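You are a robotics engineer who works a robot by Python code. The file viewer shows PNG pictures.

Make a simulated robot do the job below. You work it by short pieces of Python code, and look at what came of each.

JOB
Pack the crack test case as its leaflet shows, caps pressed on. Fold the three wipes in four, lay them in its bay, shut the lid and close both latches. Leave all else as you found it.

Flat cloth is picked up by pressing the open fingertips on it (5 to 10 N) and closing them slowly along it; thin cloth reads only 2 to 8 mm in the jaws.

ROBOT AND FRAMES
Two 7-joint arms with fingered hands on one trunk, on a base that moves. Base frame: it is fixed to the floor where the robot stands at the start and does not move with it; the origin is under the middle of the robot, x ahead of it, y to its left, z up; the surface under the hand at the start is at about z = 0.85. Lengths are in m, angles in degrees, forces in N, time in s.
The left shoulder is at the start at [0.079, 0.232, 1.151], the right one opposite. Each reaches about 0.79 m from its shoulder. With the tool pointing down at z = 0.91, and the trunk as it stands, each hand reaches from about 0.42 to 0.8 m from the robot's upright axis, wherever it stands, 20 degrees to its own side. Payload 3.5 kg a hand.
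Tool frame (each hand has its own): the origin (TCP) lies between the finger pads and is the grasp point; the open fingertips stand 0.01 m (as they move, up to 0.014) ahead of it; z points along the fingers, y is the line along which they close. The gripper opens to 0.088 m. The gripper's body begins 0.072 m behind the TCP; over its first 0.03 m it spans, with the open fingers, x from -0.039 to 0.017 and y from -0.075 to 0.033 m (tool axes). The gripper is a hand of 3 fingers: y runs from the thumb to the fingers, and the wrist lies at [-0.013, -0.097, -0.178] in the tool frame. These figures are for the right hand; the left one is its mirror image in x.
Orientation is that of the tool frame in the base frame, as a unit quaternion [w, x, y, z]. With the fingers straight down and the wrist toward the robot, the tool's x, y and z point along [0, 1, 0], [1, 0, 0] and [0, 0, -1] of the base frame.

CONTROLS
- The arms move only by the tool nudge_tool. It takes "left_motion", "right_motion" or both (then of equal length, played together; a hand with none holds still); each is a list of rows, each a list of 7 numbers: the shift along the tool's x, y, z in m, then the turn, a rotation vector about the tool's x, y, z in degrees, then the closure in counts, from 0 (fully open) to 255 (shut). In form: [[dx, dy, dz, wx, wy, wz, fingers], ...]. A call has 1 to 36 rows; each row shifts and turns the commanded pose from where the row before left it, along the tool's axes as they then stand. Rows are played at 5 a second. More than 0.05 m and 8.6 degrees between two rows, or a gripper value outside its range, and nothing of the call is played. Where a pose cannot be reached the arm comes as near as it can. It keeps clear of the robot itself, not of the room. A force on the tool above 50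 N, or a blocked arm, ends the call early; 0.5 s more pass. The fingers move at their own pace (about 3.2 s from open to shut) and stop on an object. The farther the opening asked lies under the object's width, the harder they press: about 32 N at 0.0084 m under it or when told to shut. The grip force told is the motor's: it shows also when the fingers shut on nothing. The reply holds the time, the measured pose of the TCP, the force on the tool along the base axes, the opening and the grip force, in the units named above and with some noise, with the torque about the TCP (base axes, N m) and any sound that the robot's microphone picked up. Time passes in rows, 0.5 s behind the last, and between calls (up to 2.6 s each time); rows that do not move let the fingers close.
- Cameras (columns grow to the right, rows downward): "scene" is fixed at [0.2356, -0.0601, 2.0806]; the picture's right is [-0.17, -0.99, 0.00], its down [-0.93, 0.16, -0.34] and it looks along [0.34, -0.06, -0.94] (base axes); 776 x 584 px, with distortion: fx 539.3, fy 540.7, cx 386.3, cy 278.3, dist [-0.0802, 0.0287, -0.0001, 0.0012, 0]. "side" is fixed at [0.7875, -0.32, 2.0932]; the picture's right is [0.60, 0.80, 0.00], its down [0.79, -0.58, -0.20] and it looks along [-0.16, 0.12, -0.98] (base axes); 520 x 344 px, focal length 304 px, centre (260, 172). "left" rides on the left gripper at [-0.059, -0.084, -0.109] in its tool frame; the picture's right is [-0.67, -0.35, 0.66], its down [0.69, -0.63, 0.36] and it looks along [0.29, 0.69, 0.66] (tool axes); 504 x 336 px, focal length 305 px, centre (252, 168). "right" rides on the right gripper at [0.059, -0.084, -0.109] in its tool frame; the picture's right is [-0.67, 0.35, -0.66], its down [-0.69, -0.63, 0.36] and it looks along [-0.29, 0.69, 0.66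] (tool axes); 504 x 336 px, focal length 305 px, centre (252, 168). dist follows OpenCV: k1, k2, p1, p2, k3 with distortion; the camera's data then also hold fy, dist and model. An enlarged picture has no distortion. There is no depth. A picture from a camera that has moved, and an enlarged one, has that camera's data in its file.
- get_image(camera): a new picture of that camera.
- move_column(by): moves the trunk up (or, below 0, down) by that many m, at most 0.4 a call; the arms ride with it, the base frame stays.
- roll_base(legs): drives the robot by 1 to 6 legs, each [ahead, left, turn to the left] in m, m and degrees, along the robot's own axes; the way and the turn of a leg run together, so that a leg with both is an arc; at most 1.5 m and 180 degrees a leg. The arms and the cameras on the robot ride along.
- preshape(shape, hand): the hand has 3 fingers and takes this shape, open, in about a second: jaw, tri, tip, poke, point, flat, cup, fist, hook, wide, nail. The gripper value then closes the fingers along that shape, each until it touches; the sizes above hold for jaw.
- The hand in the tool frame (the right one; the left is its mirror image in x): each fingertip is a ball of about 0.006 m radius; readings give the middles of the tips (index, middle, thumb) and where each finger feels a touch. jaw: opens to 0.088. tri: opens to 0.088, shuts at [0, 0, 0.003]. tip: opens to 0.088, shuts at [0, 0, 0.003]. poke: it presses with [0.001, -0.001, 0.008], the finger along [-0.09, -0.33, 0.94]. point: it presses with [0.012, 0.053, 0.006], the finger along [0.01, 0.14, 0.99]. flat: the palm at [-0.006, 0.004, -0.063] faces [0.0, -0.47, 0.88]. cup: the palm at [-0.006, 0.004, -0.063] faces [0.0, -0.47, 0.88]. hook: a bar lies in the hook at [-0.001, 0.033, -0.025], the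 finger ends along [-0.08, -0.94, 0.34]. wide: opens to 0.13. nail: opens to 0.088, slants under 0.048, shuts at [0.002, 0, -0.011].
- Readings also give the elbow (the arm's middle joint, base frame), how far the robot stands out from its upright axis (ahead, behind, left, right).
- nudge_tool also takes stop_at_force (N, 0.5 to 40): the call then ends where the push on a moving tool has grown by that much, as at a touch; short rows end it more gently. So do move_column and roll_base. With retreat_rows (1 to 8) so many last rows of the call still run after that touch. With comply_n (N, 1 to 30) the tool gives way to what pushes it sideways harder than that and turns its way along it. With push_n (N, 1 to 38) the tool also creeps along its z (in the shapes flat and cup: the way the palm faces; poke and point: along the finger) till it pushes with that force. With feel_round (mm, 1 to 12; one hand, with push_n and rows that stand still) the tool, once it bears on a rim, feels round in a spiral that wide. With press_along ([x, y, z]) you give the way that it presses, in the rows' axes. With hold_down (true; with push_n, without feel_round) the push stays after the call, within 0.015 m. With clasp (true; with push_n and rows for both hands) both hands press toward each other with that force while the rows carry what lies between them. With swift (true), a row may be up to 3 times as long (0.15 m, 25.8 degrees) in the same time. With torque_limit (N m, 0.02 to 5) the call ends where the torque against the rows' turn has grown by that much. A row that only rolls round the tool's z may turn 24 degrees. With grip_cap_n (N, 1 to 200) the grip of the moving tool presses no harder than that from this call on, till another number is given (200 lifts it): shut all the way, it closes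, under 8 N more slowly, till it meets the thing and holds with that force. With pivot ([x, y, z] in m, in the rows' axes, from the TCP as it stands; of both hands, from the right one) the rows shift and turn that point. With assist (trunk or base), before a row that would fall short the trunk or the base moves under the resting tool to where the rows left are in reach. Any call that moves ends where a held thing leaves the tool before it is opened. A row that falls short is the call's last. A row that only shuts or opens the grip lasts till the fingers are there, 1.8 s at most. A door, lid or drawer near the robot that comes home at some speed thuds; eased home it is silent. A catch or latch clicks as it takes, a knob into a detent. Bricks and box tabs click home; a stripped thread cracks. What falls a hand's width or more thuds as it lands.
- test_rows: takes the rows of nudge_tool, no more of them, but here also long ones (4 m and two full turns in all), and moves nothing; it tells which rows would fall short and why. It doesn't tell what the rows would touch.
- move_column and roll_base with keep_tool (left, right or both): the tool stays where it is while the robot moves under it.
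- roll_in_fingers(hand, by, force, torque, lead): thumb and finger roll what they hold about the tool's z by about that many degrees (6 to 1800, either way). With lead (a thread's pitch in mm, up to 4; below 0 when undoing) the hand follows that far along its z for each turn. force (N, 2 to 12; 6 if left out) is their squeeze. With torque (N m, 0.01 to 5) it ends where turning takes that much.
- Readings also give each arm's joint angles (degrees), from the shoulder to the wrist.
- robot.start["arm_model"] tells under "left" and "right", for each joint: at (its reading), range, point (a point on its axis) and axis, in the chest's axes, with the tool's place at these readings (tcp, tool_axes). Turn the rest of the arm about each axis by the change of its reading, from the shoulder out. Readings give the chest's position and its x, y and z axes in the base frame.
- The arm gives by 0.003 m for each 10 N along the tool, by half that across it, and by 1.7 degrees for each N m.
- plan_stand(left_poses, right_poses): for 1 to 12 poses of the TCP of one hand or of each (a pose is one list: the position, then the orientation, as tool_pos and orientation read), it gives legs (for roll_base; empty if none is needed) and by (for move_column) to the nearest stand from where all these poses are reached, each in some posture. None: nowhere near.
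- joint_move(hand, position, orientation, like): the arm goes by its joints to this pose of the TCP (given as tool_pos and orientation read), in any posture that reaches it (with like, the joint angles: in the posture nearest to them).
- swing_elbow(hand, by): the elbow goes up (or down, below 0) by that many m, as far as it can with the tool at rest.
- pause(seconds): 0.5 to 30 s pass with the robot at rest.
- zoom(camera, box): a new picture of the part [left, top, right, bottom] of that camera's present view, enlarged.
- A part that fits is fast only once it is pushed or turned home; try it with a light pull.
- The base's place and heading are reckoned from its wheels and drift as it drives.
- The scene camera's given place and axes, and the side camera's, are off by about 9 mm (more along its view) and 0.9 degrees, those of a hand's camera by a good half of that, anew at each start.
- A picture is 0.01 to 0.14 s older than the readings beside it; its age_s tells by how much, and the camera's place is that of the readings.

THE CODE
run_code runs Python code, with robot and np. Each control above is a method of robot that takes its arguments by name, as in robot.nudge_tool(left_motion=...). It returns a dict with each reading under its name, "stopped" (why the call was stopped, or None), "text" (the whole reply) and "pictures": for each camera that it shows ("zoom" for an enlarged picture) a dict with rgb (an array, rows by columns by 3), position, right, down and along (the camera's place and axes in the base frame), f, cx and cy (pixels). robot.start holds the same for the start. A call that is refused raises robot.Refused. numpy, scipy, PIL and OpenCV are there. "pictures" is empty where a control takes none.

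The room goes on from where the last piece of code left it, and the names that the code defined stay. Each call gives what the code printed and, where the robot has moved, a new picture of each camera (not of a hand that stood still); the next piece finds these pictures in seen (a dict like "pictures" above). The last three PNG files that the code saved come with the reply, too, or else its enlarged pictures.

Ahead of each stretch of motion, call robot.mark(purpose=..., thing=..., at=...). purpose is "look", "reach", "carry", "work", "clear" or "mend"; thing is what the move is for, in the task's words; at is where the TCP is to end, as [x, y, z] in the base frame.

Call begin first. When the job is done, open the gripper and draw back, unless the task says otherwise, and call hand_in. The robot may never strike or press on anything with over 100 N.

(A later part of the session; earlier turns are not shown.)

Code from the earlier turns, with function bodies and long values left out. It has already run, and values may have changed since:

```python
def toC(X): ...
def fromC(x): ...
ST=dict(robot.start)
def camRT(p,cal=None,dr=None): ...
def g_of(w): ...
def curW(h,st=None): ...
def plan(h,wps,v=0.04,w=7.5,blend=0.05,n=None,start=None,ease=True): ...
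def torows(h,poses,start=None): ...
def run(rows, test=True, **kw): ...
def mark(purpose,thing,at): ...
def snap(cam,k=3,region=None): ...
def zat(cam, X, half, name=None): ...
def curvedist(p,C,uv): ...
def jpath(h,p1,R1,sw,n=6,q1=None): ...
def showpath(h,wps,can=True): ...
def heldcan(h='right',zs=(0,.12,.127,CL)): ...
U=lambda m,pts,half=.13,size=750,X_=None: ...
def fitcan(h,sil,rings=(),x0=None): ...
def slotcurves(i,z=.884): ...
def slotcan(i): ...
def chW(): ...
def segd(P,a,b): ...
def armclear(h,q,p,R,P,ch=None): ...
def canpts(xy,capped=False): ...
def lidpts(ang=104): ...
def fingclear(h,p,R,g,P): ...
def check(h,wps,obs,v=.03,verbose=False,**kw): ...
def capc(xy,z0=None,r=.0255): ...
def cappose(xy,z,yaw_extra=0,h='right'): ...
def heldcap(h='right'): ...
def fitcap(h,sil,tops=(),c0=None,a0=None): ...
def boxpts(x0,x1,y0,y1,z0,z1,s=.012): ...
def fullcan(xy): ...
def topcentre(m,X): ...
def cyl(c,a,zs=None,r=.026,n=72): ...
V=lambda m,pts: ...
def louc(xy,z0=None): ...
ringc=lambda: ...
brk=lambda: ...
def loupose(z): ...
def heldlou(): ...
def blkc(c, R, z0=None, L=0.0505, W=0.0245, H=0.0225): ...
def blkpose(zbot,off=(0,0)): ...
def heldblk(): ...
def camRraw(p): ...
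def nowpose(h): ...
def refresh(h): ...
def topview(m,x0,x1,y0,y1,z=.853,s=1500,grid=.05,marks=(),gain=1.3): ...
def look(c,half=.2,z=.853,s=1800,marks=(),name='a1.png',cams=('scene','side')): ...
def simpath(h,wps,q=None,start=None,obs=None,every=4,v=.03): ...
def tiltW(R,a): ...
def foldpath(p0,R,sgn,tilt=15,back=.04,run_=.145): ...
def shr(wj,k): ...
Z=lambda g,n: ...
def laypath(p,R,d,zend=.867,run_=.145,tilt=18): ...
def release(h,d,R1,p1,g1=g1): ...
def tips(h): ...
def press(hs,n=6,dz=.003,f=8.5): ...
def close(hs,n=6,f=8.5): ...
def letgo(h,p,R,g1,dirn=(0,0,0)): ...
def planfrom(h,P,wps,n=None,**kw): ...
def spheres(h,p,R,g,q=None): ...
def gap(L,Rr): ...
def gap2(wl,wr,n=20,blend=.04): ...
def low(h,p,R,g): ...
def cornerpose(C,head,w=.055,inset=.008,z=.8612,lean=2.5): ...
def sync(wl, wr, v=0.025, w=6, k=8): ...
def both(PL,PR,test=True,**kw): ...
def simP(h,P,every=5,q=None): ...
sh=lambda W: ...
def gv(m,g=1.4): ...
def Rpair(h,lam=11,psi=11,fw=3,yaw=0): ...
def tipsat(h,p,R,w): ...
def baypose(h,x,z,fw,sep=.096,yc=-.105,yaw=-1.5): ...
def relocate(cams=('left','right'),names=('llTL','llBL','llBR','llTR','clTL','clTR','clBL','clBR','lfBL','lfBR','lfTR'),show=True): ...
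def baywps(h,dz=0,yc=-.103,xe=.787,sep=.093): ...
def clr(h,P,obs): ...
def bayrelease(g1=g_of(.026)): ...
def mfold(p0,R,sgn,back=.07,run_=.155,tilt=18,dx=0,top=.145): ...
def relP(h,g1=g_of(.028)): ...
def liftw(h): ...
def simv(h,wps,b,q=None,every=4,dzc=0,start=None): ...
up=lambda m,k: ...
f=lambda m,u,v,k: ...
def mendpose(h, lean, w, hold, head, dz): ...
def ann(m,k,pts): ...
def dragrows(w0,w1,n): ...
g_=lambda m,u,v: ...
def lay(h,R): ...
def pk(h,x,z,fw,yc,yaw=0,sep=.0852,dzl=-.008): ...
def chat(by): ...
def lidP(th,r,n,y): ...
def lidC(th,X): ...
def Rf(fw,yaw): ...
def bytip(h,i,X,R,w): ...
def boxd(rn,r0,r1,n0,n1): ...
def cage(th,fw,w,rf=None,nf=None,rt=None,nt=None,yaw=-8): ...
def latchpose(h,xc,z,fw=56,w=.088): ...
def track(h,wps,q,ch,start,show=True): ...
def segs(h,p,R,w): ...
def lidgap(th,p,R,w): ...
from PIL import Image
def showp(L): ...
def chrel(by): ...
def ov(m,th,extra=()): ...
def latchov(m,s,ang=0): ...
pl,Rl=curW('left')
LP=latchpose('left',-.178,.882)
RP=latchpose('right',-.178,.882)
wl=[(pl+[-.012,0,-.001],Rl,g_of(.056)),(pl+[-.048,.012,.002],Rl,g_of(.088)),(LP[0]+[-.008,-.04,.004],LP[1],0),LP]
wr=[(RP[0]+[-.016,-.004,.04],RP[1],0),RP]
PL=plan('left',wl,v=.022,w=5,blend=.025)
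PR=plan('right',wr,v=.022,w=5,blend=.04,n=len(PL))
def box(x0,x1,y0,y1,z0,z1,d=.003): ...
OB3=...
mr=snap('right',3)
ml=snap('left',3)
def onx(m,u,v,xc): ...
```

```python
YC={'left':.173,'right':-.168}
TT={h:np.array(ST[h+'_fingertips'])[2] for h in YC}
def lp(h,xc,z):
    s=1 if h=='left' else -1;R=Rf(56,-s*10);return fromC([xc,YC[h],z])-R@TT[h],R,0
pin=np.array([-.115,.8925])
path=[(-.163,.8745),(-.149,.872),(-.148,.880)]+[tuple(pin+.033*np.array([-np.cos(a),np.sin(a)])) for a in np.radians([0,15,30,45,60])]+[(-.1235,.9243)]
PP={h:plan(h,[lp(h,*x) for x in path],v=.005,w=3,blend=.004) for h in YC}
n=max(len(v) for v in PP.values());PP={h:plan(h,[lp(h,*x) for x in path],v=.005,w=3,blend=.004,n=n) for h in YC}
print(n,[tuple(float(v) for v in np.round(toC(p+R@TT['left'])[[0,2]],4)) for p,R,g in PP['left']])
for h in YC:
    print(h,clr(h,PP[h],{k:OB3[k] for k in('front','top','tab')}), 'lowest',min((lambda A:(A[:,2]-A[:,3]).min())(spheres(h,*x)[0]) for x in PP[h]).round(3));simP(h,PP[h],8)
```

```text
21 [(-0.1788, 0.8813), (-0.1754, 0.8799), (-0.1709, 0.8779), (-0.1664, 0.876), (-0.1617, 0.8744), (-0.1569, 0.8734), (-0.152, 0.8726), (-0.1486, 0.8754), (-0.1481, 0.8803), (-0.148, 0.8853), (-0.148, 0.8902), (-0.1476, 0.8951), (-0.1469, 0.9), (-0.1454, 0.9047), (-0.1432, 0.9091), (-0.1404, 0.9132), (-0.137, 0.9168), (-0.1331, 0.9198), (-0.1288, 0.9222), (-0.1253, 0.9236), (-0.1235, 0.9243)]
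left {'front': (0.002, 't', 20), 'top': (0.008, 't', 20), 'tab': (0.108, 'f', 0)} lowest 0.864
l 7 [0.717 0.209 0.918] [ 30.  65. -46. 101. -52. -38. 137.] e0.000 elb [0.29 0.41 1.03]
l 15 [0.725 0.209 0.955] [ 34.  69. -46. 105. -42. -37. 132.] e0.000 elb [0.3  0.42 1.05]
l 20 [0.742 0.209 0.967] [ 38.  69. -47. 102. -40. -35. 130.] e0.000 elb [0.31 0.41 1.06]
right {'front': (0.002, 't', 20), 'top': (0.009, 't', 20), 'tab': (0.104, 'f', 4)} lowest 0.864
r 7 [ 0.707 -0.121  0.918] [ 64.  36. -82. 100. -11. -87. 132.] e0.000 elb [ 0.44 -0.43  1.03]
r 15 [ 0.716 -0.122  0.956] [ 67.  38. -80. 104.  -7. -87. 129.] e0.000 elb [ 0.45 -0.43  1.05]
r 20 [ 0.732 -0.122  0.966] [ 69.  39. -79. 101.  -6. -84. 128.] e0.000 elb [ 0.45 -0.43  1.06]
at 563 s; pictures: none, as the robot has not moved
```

```python
mark('work','latches',PP['left'][-1][0])
rows={h:torows(h,PP[h])+Z(0,2) for h in YC}
r=run(rows,stop_at_force=14)
print([l for l in r['text'].split('\n') if 'touch' in l or 'sound' in l or 'mean' in l or 'click' in l])
for h in YC: print(h,[np.round(toC(t),4) for t in tips(h)])
mr=snap('right',3);ml=snap('left',3)
Image.fromarray(ml['rgb']).save('a2.png');Image.fromarray(mr['rgb']).save('a3.png')
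```

```text
t 568.4 stopped: None
  left pos [0.7411 0.209  0.9667] F [-4.1, -2.5, 0.2] M [-0.03, -0.08, 0.54] open 0.0832 grip 0.1 q [37.7, 69.7, -47.4, 102.8, -40.6, -35.8, 131.5] elb [0.311, 0.408, 1.0619]
  right pos [ 0.7304 -0.1221  0.9672] F [-4.1, 0.7, -2.9] M [0.29, -0.41, -0.13] open 0.0827 grip 0.1 q [68.9, 38.9, -78.8, 102.7, -4.8, -85.0, 127.7] elb [0.442, -0.439, 1.056]
  >> left_touch: [-, -, [0.0013, -0.0496, 0.0063]] | right_touch: [-, -, [0.0, -0.0492, 0.0047]] | left joints allow a turn about the tool's z of: [20.0, -180.0] | right joints allow a turn about the tool's z of: [100.0, -210.0] | heard: click, click
['left_mean force: [-3.42, -2.49, 0.07]', 'left_touch: [-, -, [0.0013, -0.0496, 0.0063]]', 'right_mean force: [-3.46, 0.76, -2.44]', 'right_touch: [-, -, [0.0, -0.0492, 0.0047]]', 'heard: click, click']
left [array([-0.0687,  0.1582,  1.0075]), array([-0.0636,  0.1723,  1.0056]), array([-0.1268,  0.1734,  0.9226])]
right [array([-0.0711, -0.153 ,  1.0061]), array([-0.066 , -0.1664,  1.0067]), array([-0.1262, -0.1682,  0.9234])]
at 568 s; pictures: scene, right, left, side, a2.png, a3.png
```

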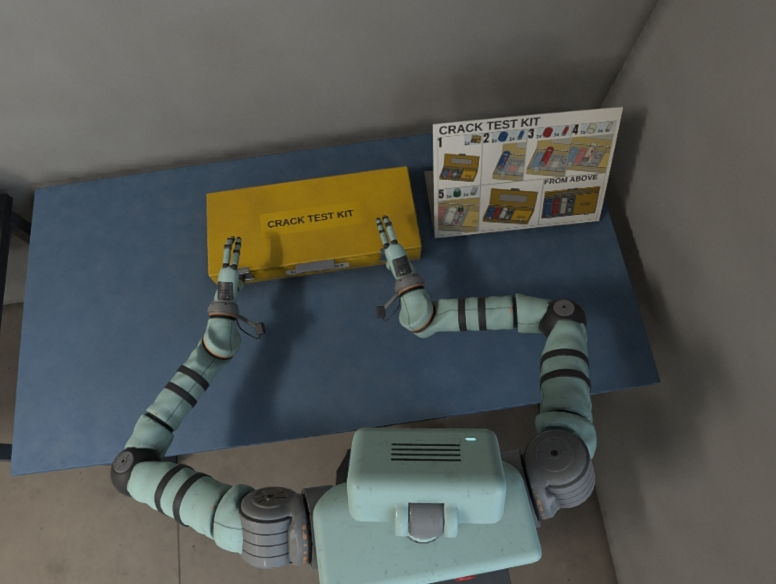

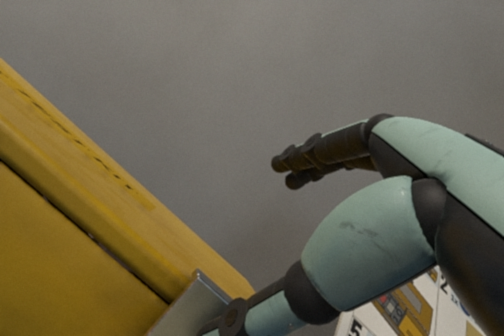

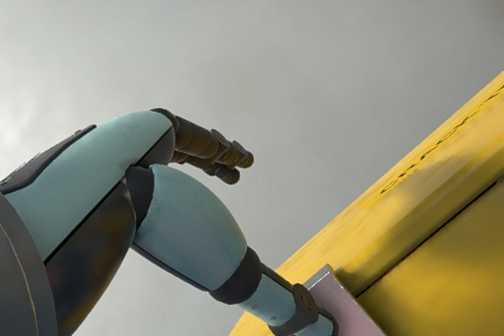

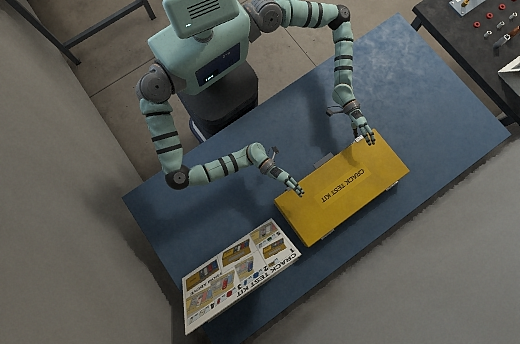

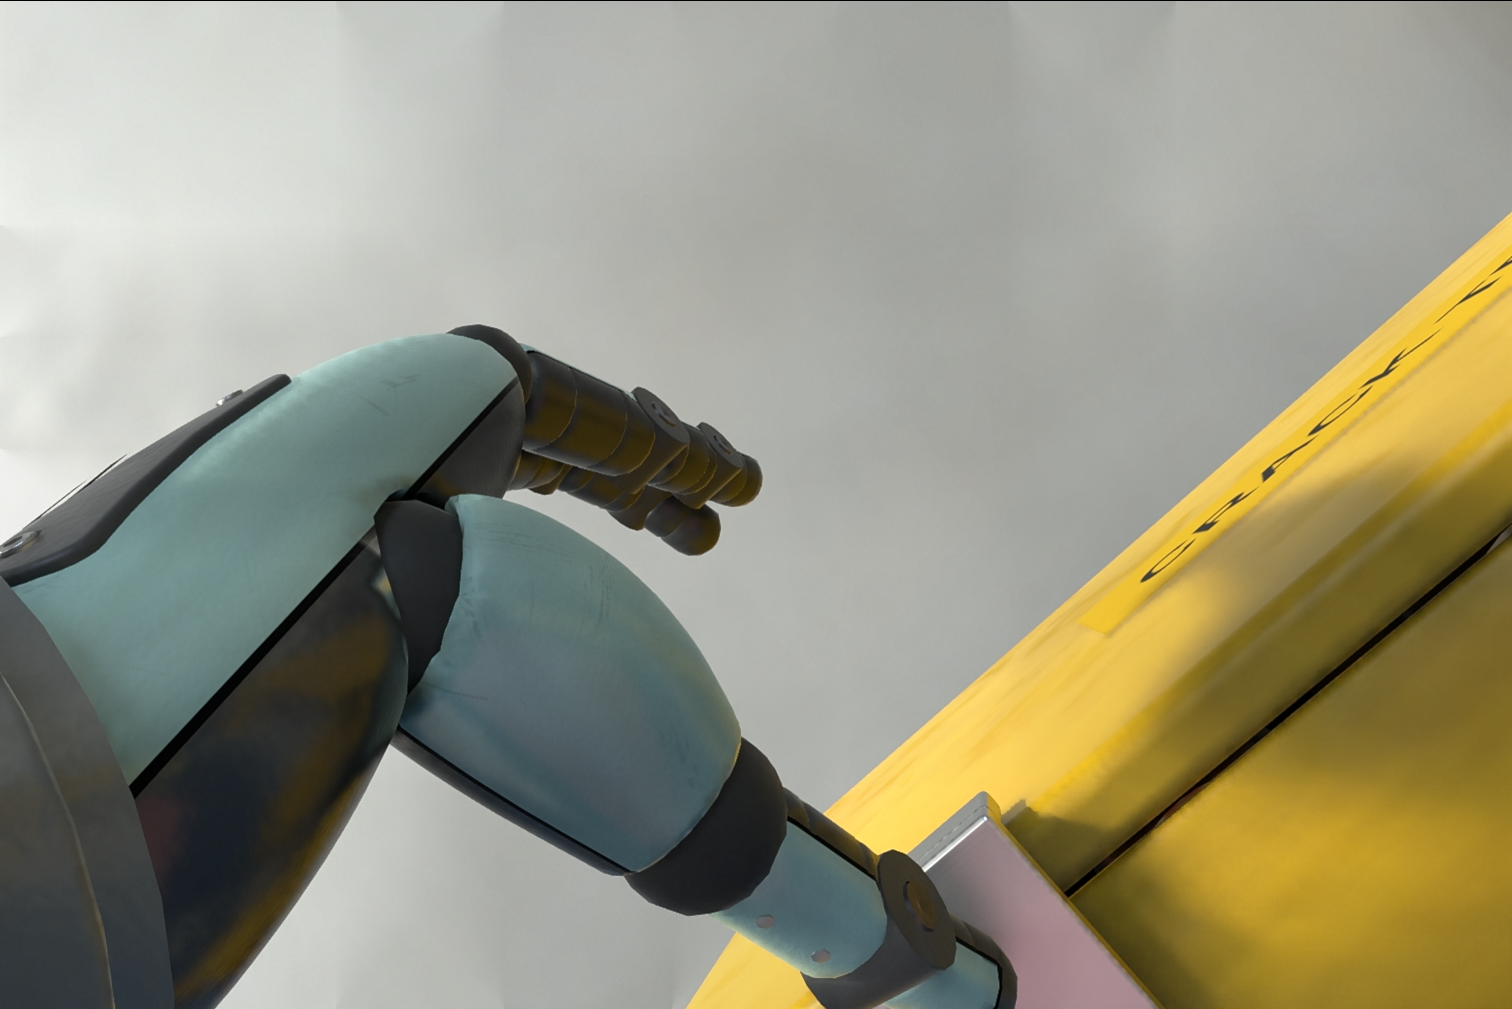

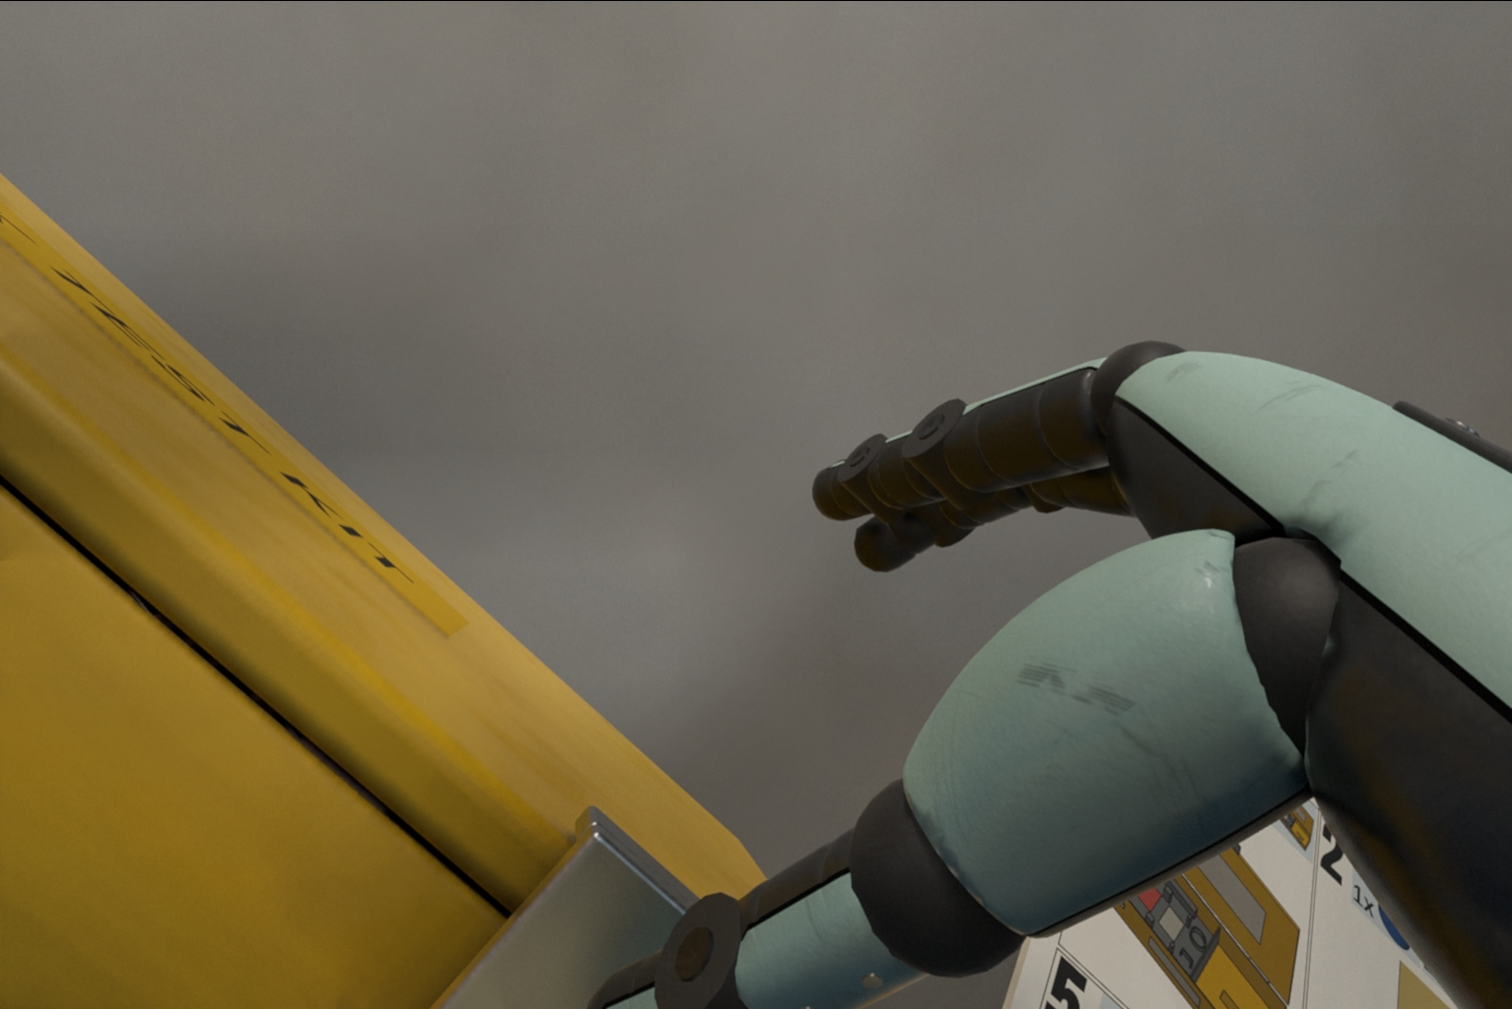

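```python
def ony(m,u,v,yc):
    R,o=camRT(m);d=R@np.array([(u-m['cx'])/m['f'],(v-m['cy'])/m['f'],1])
    a=toC(o);b=toC(o+d)-a;return np.round(a+b*(yc-a[1])/b[1],4)
print('left',np.round(toC(camRT(ml)[1]),3),[onx(ml,u,v,-.1185) for u,v in[(987,816),(1060,897),(1150,998)]],'seam',onx(ml,1200,787,-.11))
print('right',np.round(toC(camRT(mr)[1]),3),[onx(mr,u,v,-.1185) for u,v in[(594,832),(520,920),(448,1003)]],'seam',onx(mr,400,825,-.11))
print([ony(ml,u,v,.158) for u,v in[(987,816),(1150,998)]],[ony(mr,u,v,-.150) for u,v in[(594,832),(448,1003)]])
ims=[]
for s in (1,-1):
    for cam in ('scene','side'):
        m=zat(cam,fromC([-.125,s*.169,.9]),.05);ims.append(latchov(m,s,90))
W=Image.new('RGB',(1900,1420))
for k,i in enumerate(ims): W.paste(i.resize((950,int(950*i.size[1]/i.size[0])),Image.LANCZOS),((k%2)*950,(k//2)*710))
W.save('a1.png')
```

```text
left [-0.249  0.138  0.961] [array([-0.1185,  0.1573,  0.9366]), array([-0.1185,  0.1571,  0.9231]), array([-0.1185,  0.157 ,  0.9072])] seam [-0.11    0.1337  0.92  ]
right [-0.241 -0.121  0.956] [array([-0.1185, -0.1489,  0.9357]), array([-0.1185, -0.1492,  0.922 ]), array([-0.1185, -0.1492,  0.9094])] seam [-0.11   -0.1305  0.919 ]
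[array([-0.1139,  0.158 ,  0.9357]), array([-0.1119,  0.158 ,  0.9045])] [array([-0.1136, -0.15  ,  0.9349]), array([-0.1151, -0.15  ,  0.9082])]
at 568 s; pictures: a1.png
```

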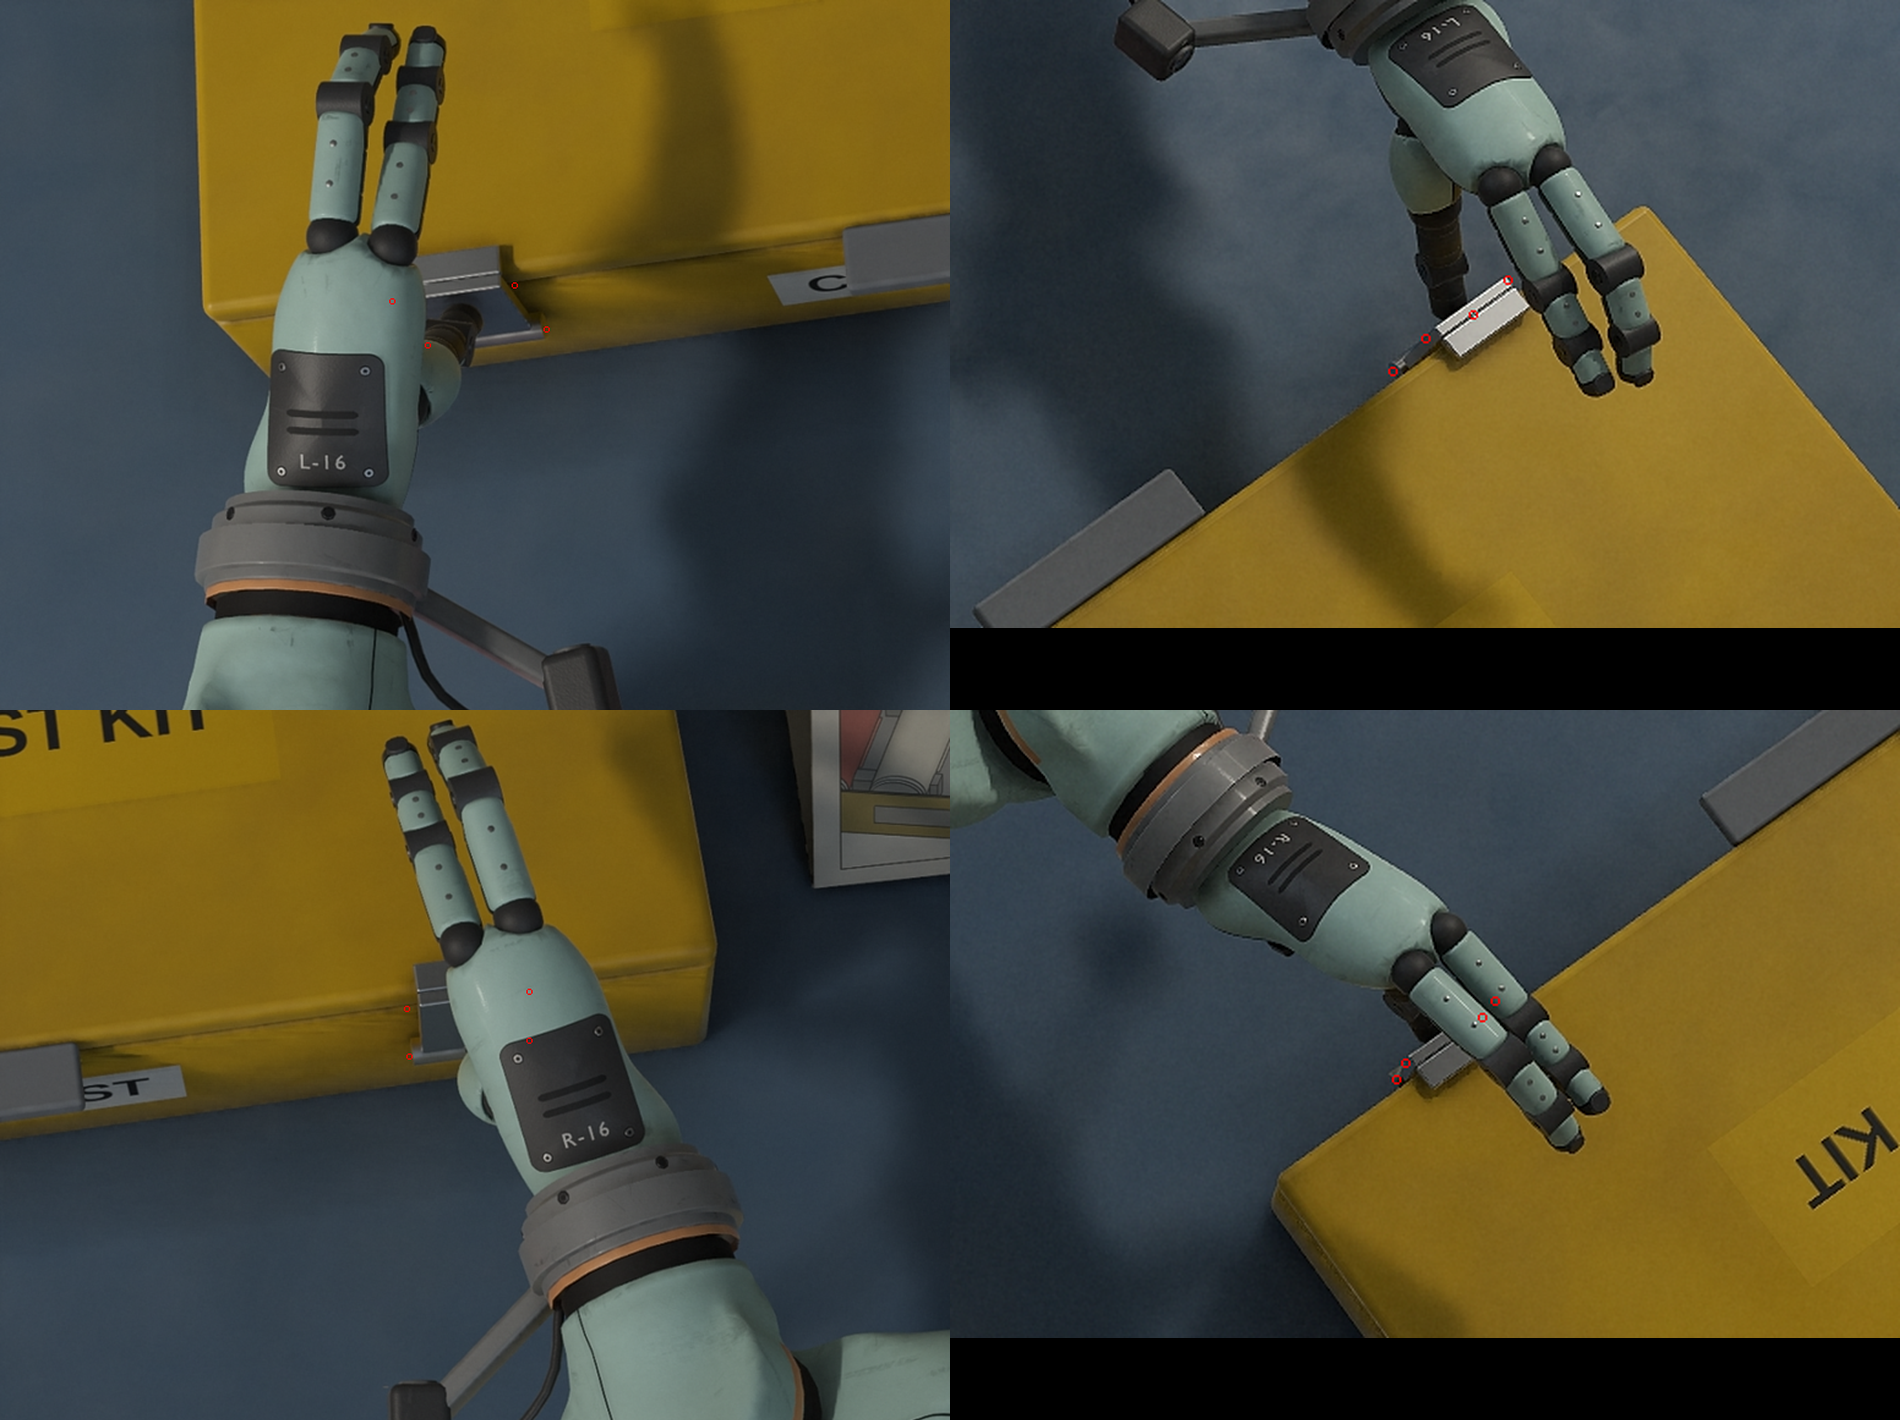

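```python
pl,Rl=curW('left');pr,Rr=curW('right')
wl=[(pl+[-.03,0,0],Rl,0),(np.array([.615,.235,1.06]),Rf(50,-8),0)]
wr=[(pr+[-.03,0,0],Rr,0),(np.array([.615,-.20,1.06]),Rf(50,8),0)]
PL=plan('left',wl,v=.02,w=5,blend=.02);PR=plan('right',wr,v=.02,w=5,blend=.02,n=len(PL))
simP('left',PL,5);simP('right',PR,5)
mark('clear','latches',wl[-1][0])
r=run({'left':torows('left',PL),'right':torows('right',PR)})
ims=[]
for s in (1,-1):
    for cam in ('scene','side'):
        m=zat(cam,fromC([-.125,s*.169,.9]),.05);ims.append(Image.fromarray(m['rgb']))
W=Image.new('RGB',(1900,1420))
for k,i in enumerate(ims): W.paste(i.resize((950,int(950*i.size[1]/i.size[0])),Image.LANCZOS),((k%2)*950,(k//2)*710))
W.save('a1.png')
a=robot.start['pictures']['scene']['rgb'];b=robot.get_image(camera='scene')['pictures']['scene']['rgb']
c=robot.start['pictures']['side']['rgb'];d=robot.get_image(camera='side')['pictures']['side']['rgb']
W=Image.new('RGB',(1900,1350))
for k,i in enumerate((a,b,c,d)):
    i=Image.fromarray(i);W.paste(i.resize((950,int(950*i.size[1]/i.size[0])),Image.LANCZOS),((k%2)*950,(k//2)*718))
W.save('a2.png')
```

```text
l 4 [0.673 0.219 1.004] [ 32.  84. -44. 121. -27. -44. 129.] e0.000 elb [0.27 0.44 1.12]
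l 9 [0.615 0.235 1.06 ] [ 27. 106. -39. 135. -16. -48. 138.] e0.000 elb [0.22 0.45 1.22]
r 4 [ 0.666 -0.154  1.005] [ 65.  48. -74. 123.   5. -96. 123.] e0.000 elb [ 0.43 -0.48  1.06]
r 9 [ 0.615 -0.2    1.06 ] [  64.   59.  -64.  141.   21. -105.  120.] e0.000 elb [ 0.41 -0.52  1.09]
t 570.9 stopped: None
  left pos [0.6165 0.2346 1.0599] F [1.2, -1.0, -0.4] M [0.03, -0.26, 0.14] open 0.0879 grip 0.0 q [25.7, 106.5, -37.8, 135.5, -17.1, -48.5, 139.5] elb [0.221, 0.441, 1.226]
  right pos [ 0.6165 -0.1993  1.0592] F [-0.7, 0.7, -1.8] M [0.16, -0.27, -0.16] open 0.0861 grip 0.0 q [64.1, 58.1, -64.0, 140.9, 21.1, -106.1, 120.1] elb [0.397, -0.526, 1.09]
  >> left joints allow a turn about the tool's z of: [30.0, -130.0] | right joints allow a turn about the tool's z of: [90.0, -110.0]
at 571 s; pictures: scene, right, left, side, a1.png, a2.png
```

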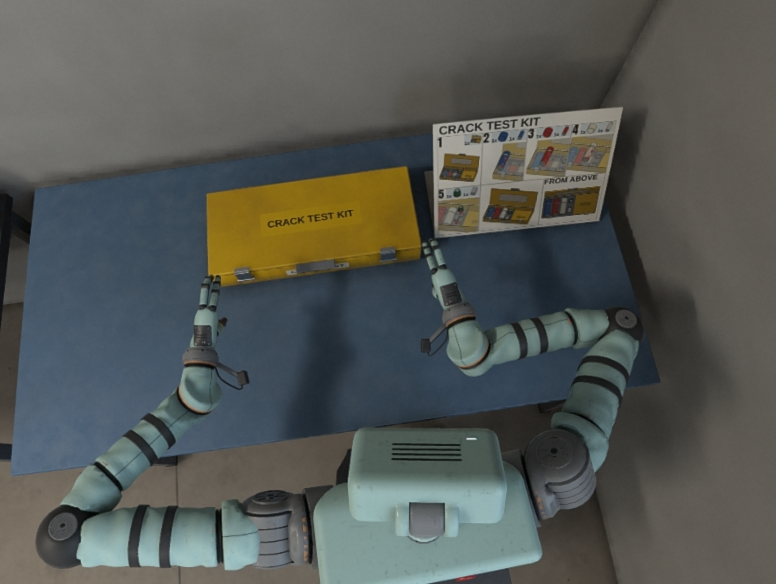

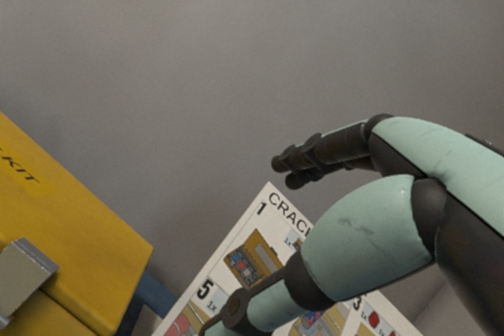

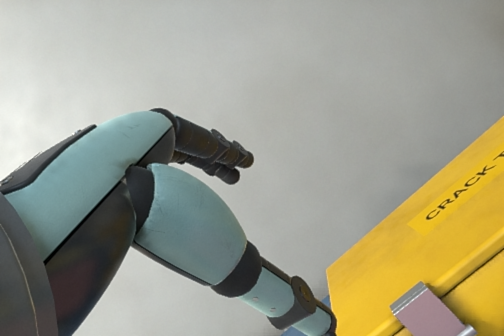

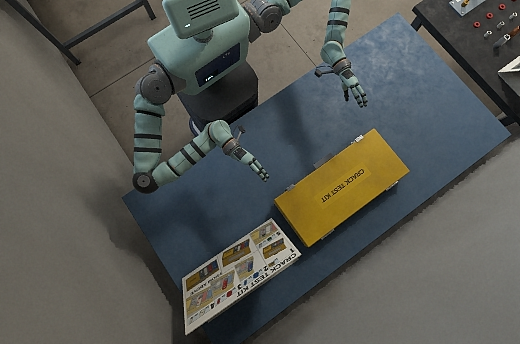

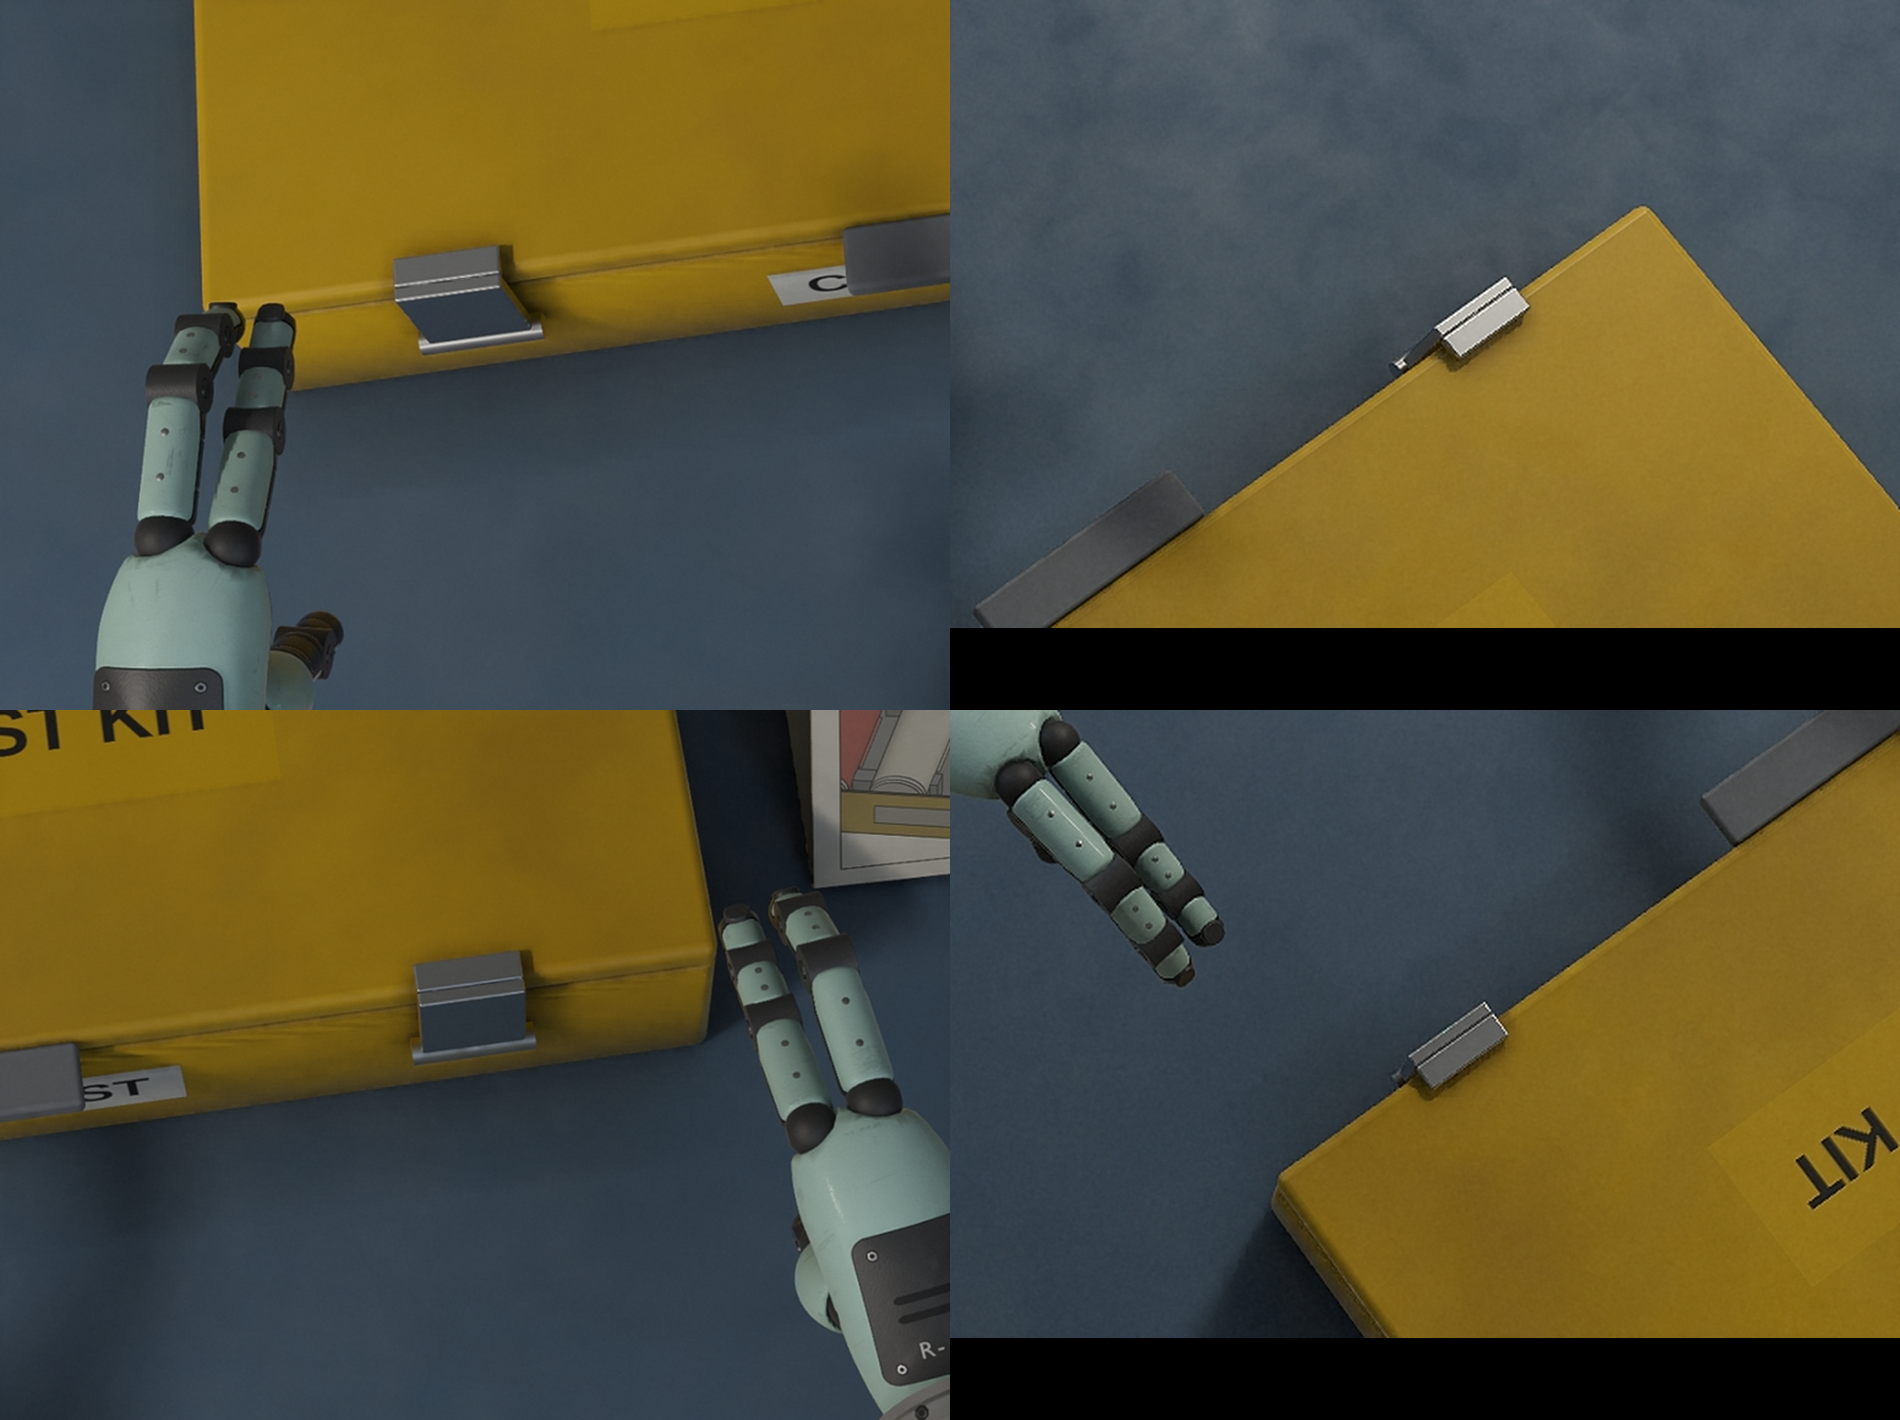

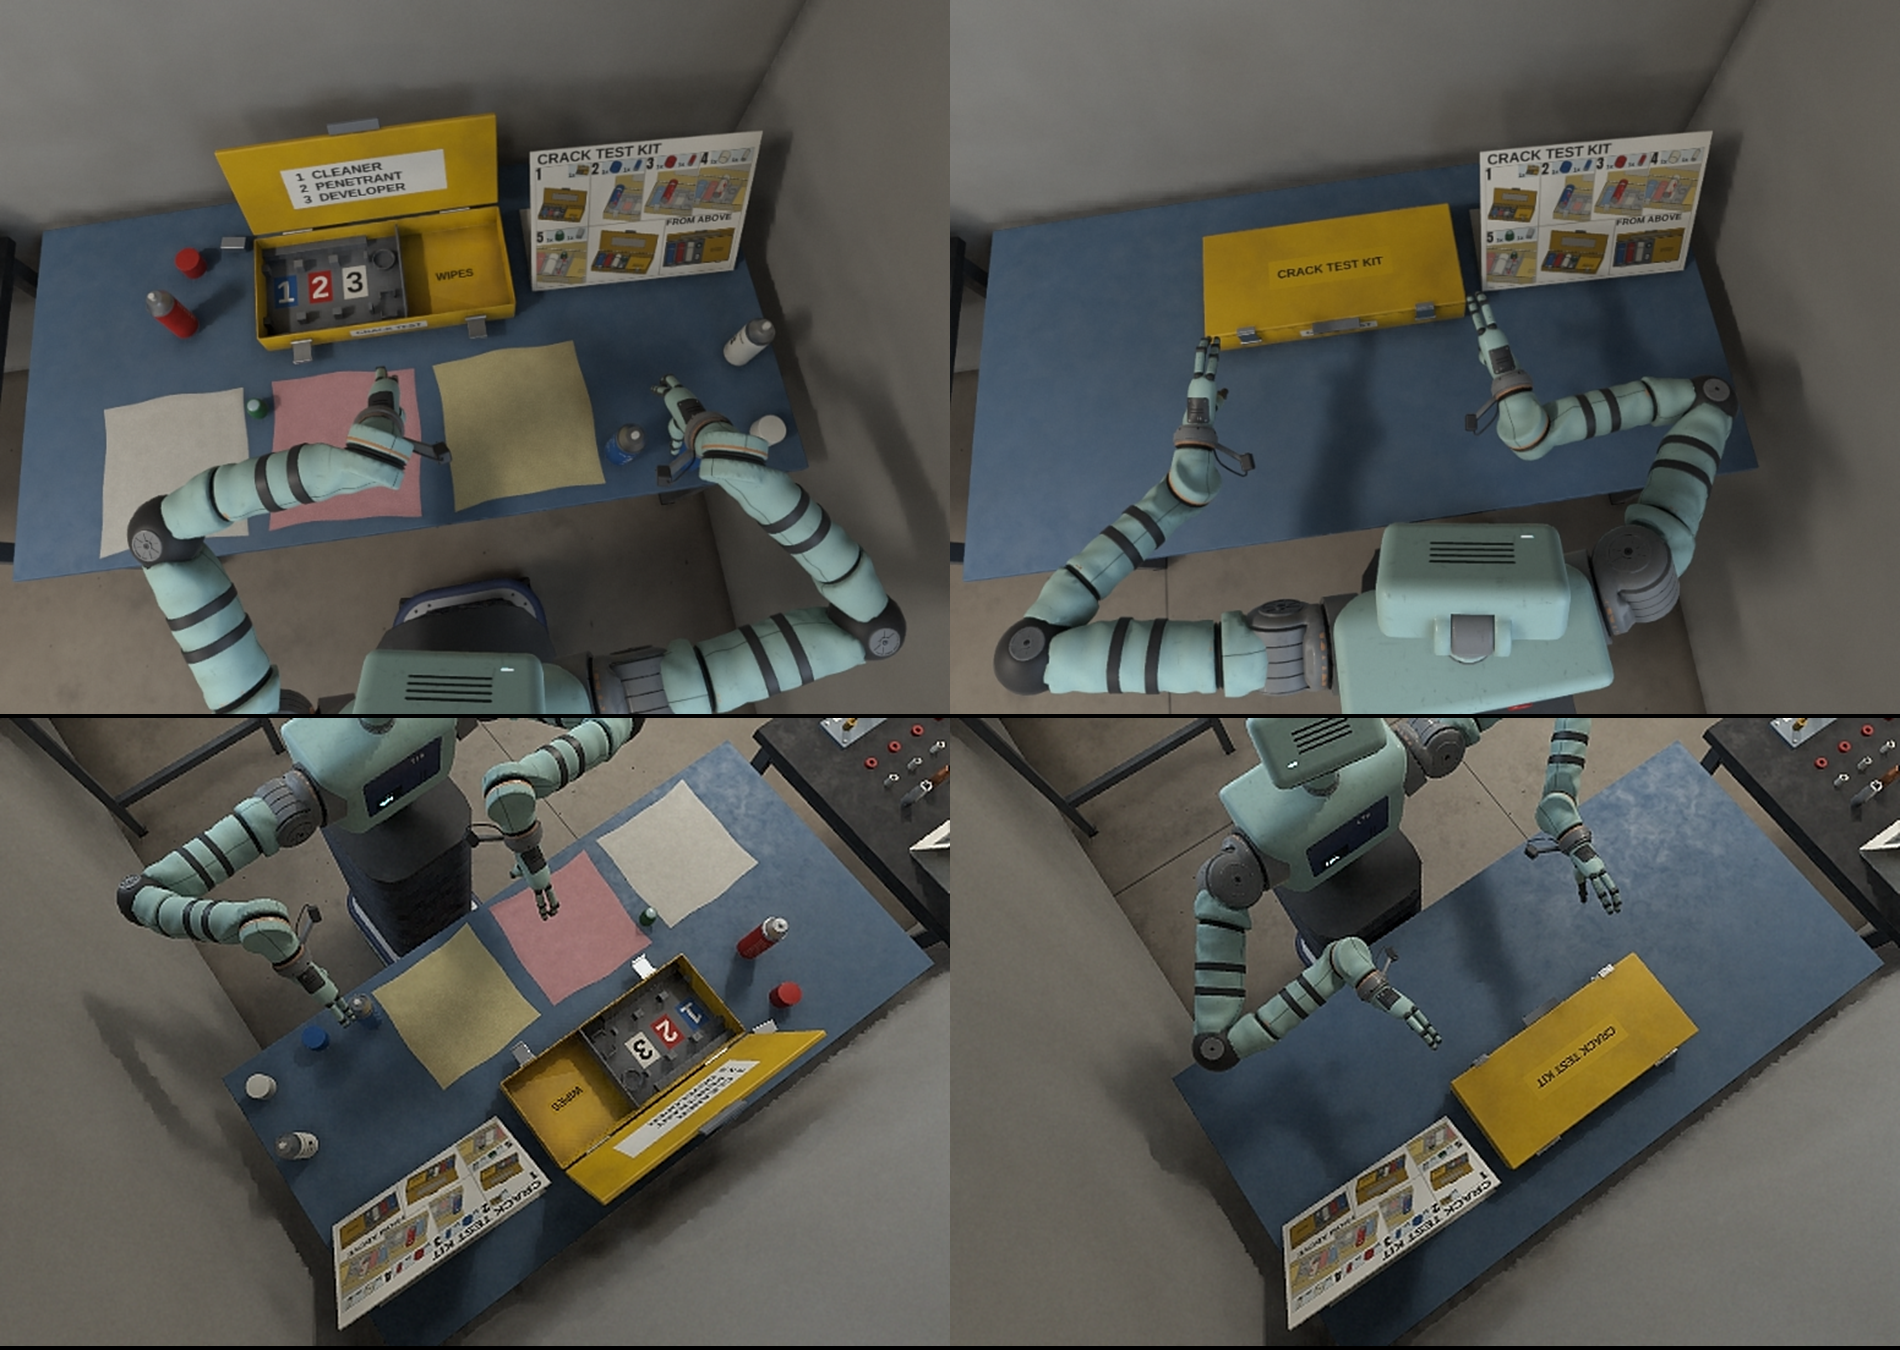

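Request:
hand_in()

```text
Handed in.
```

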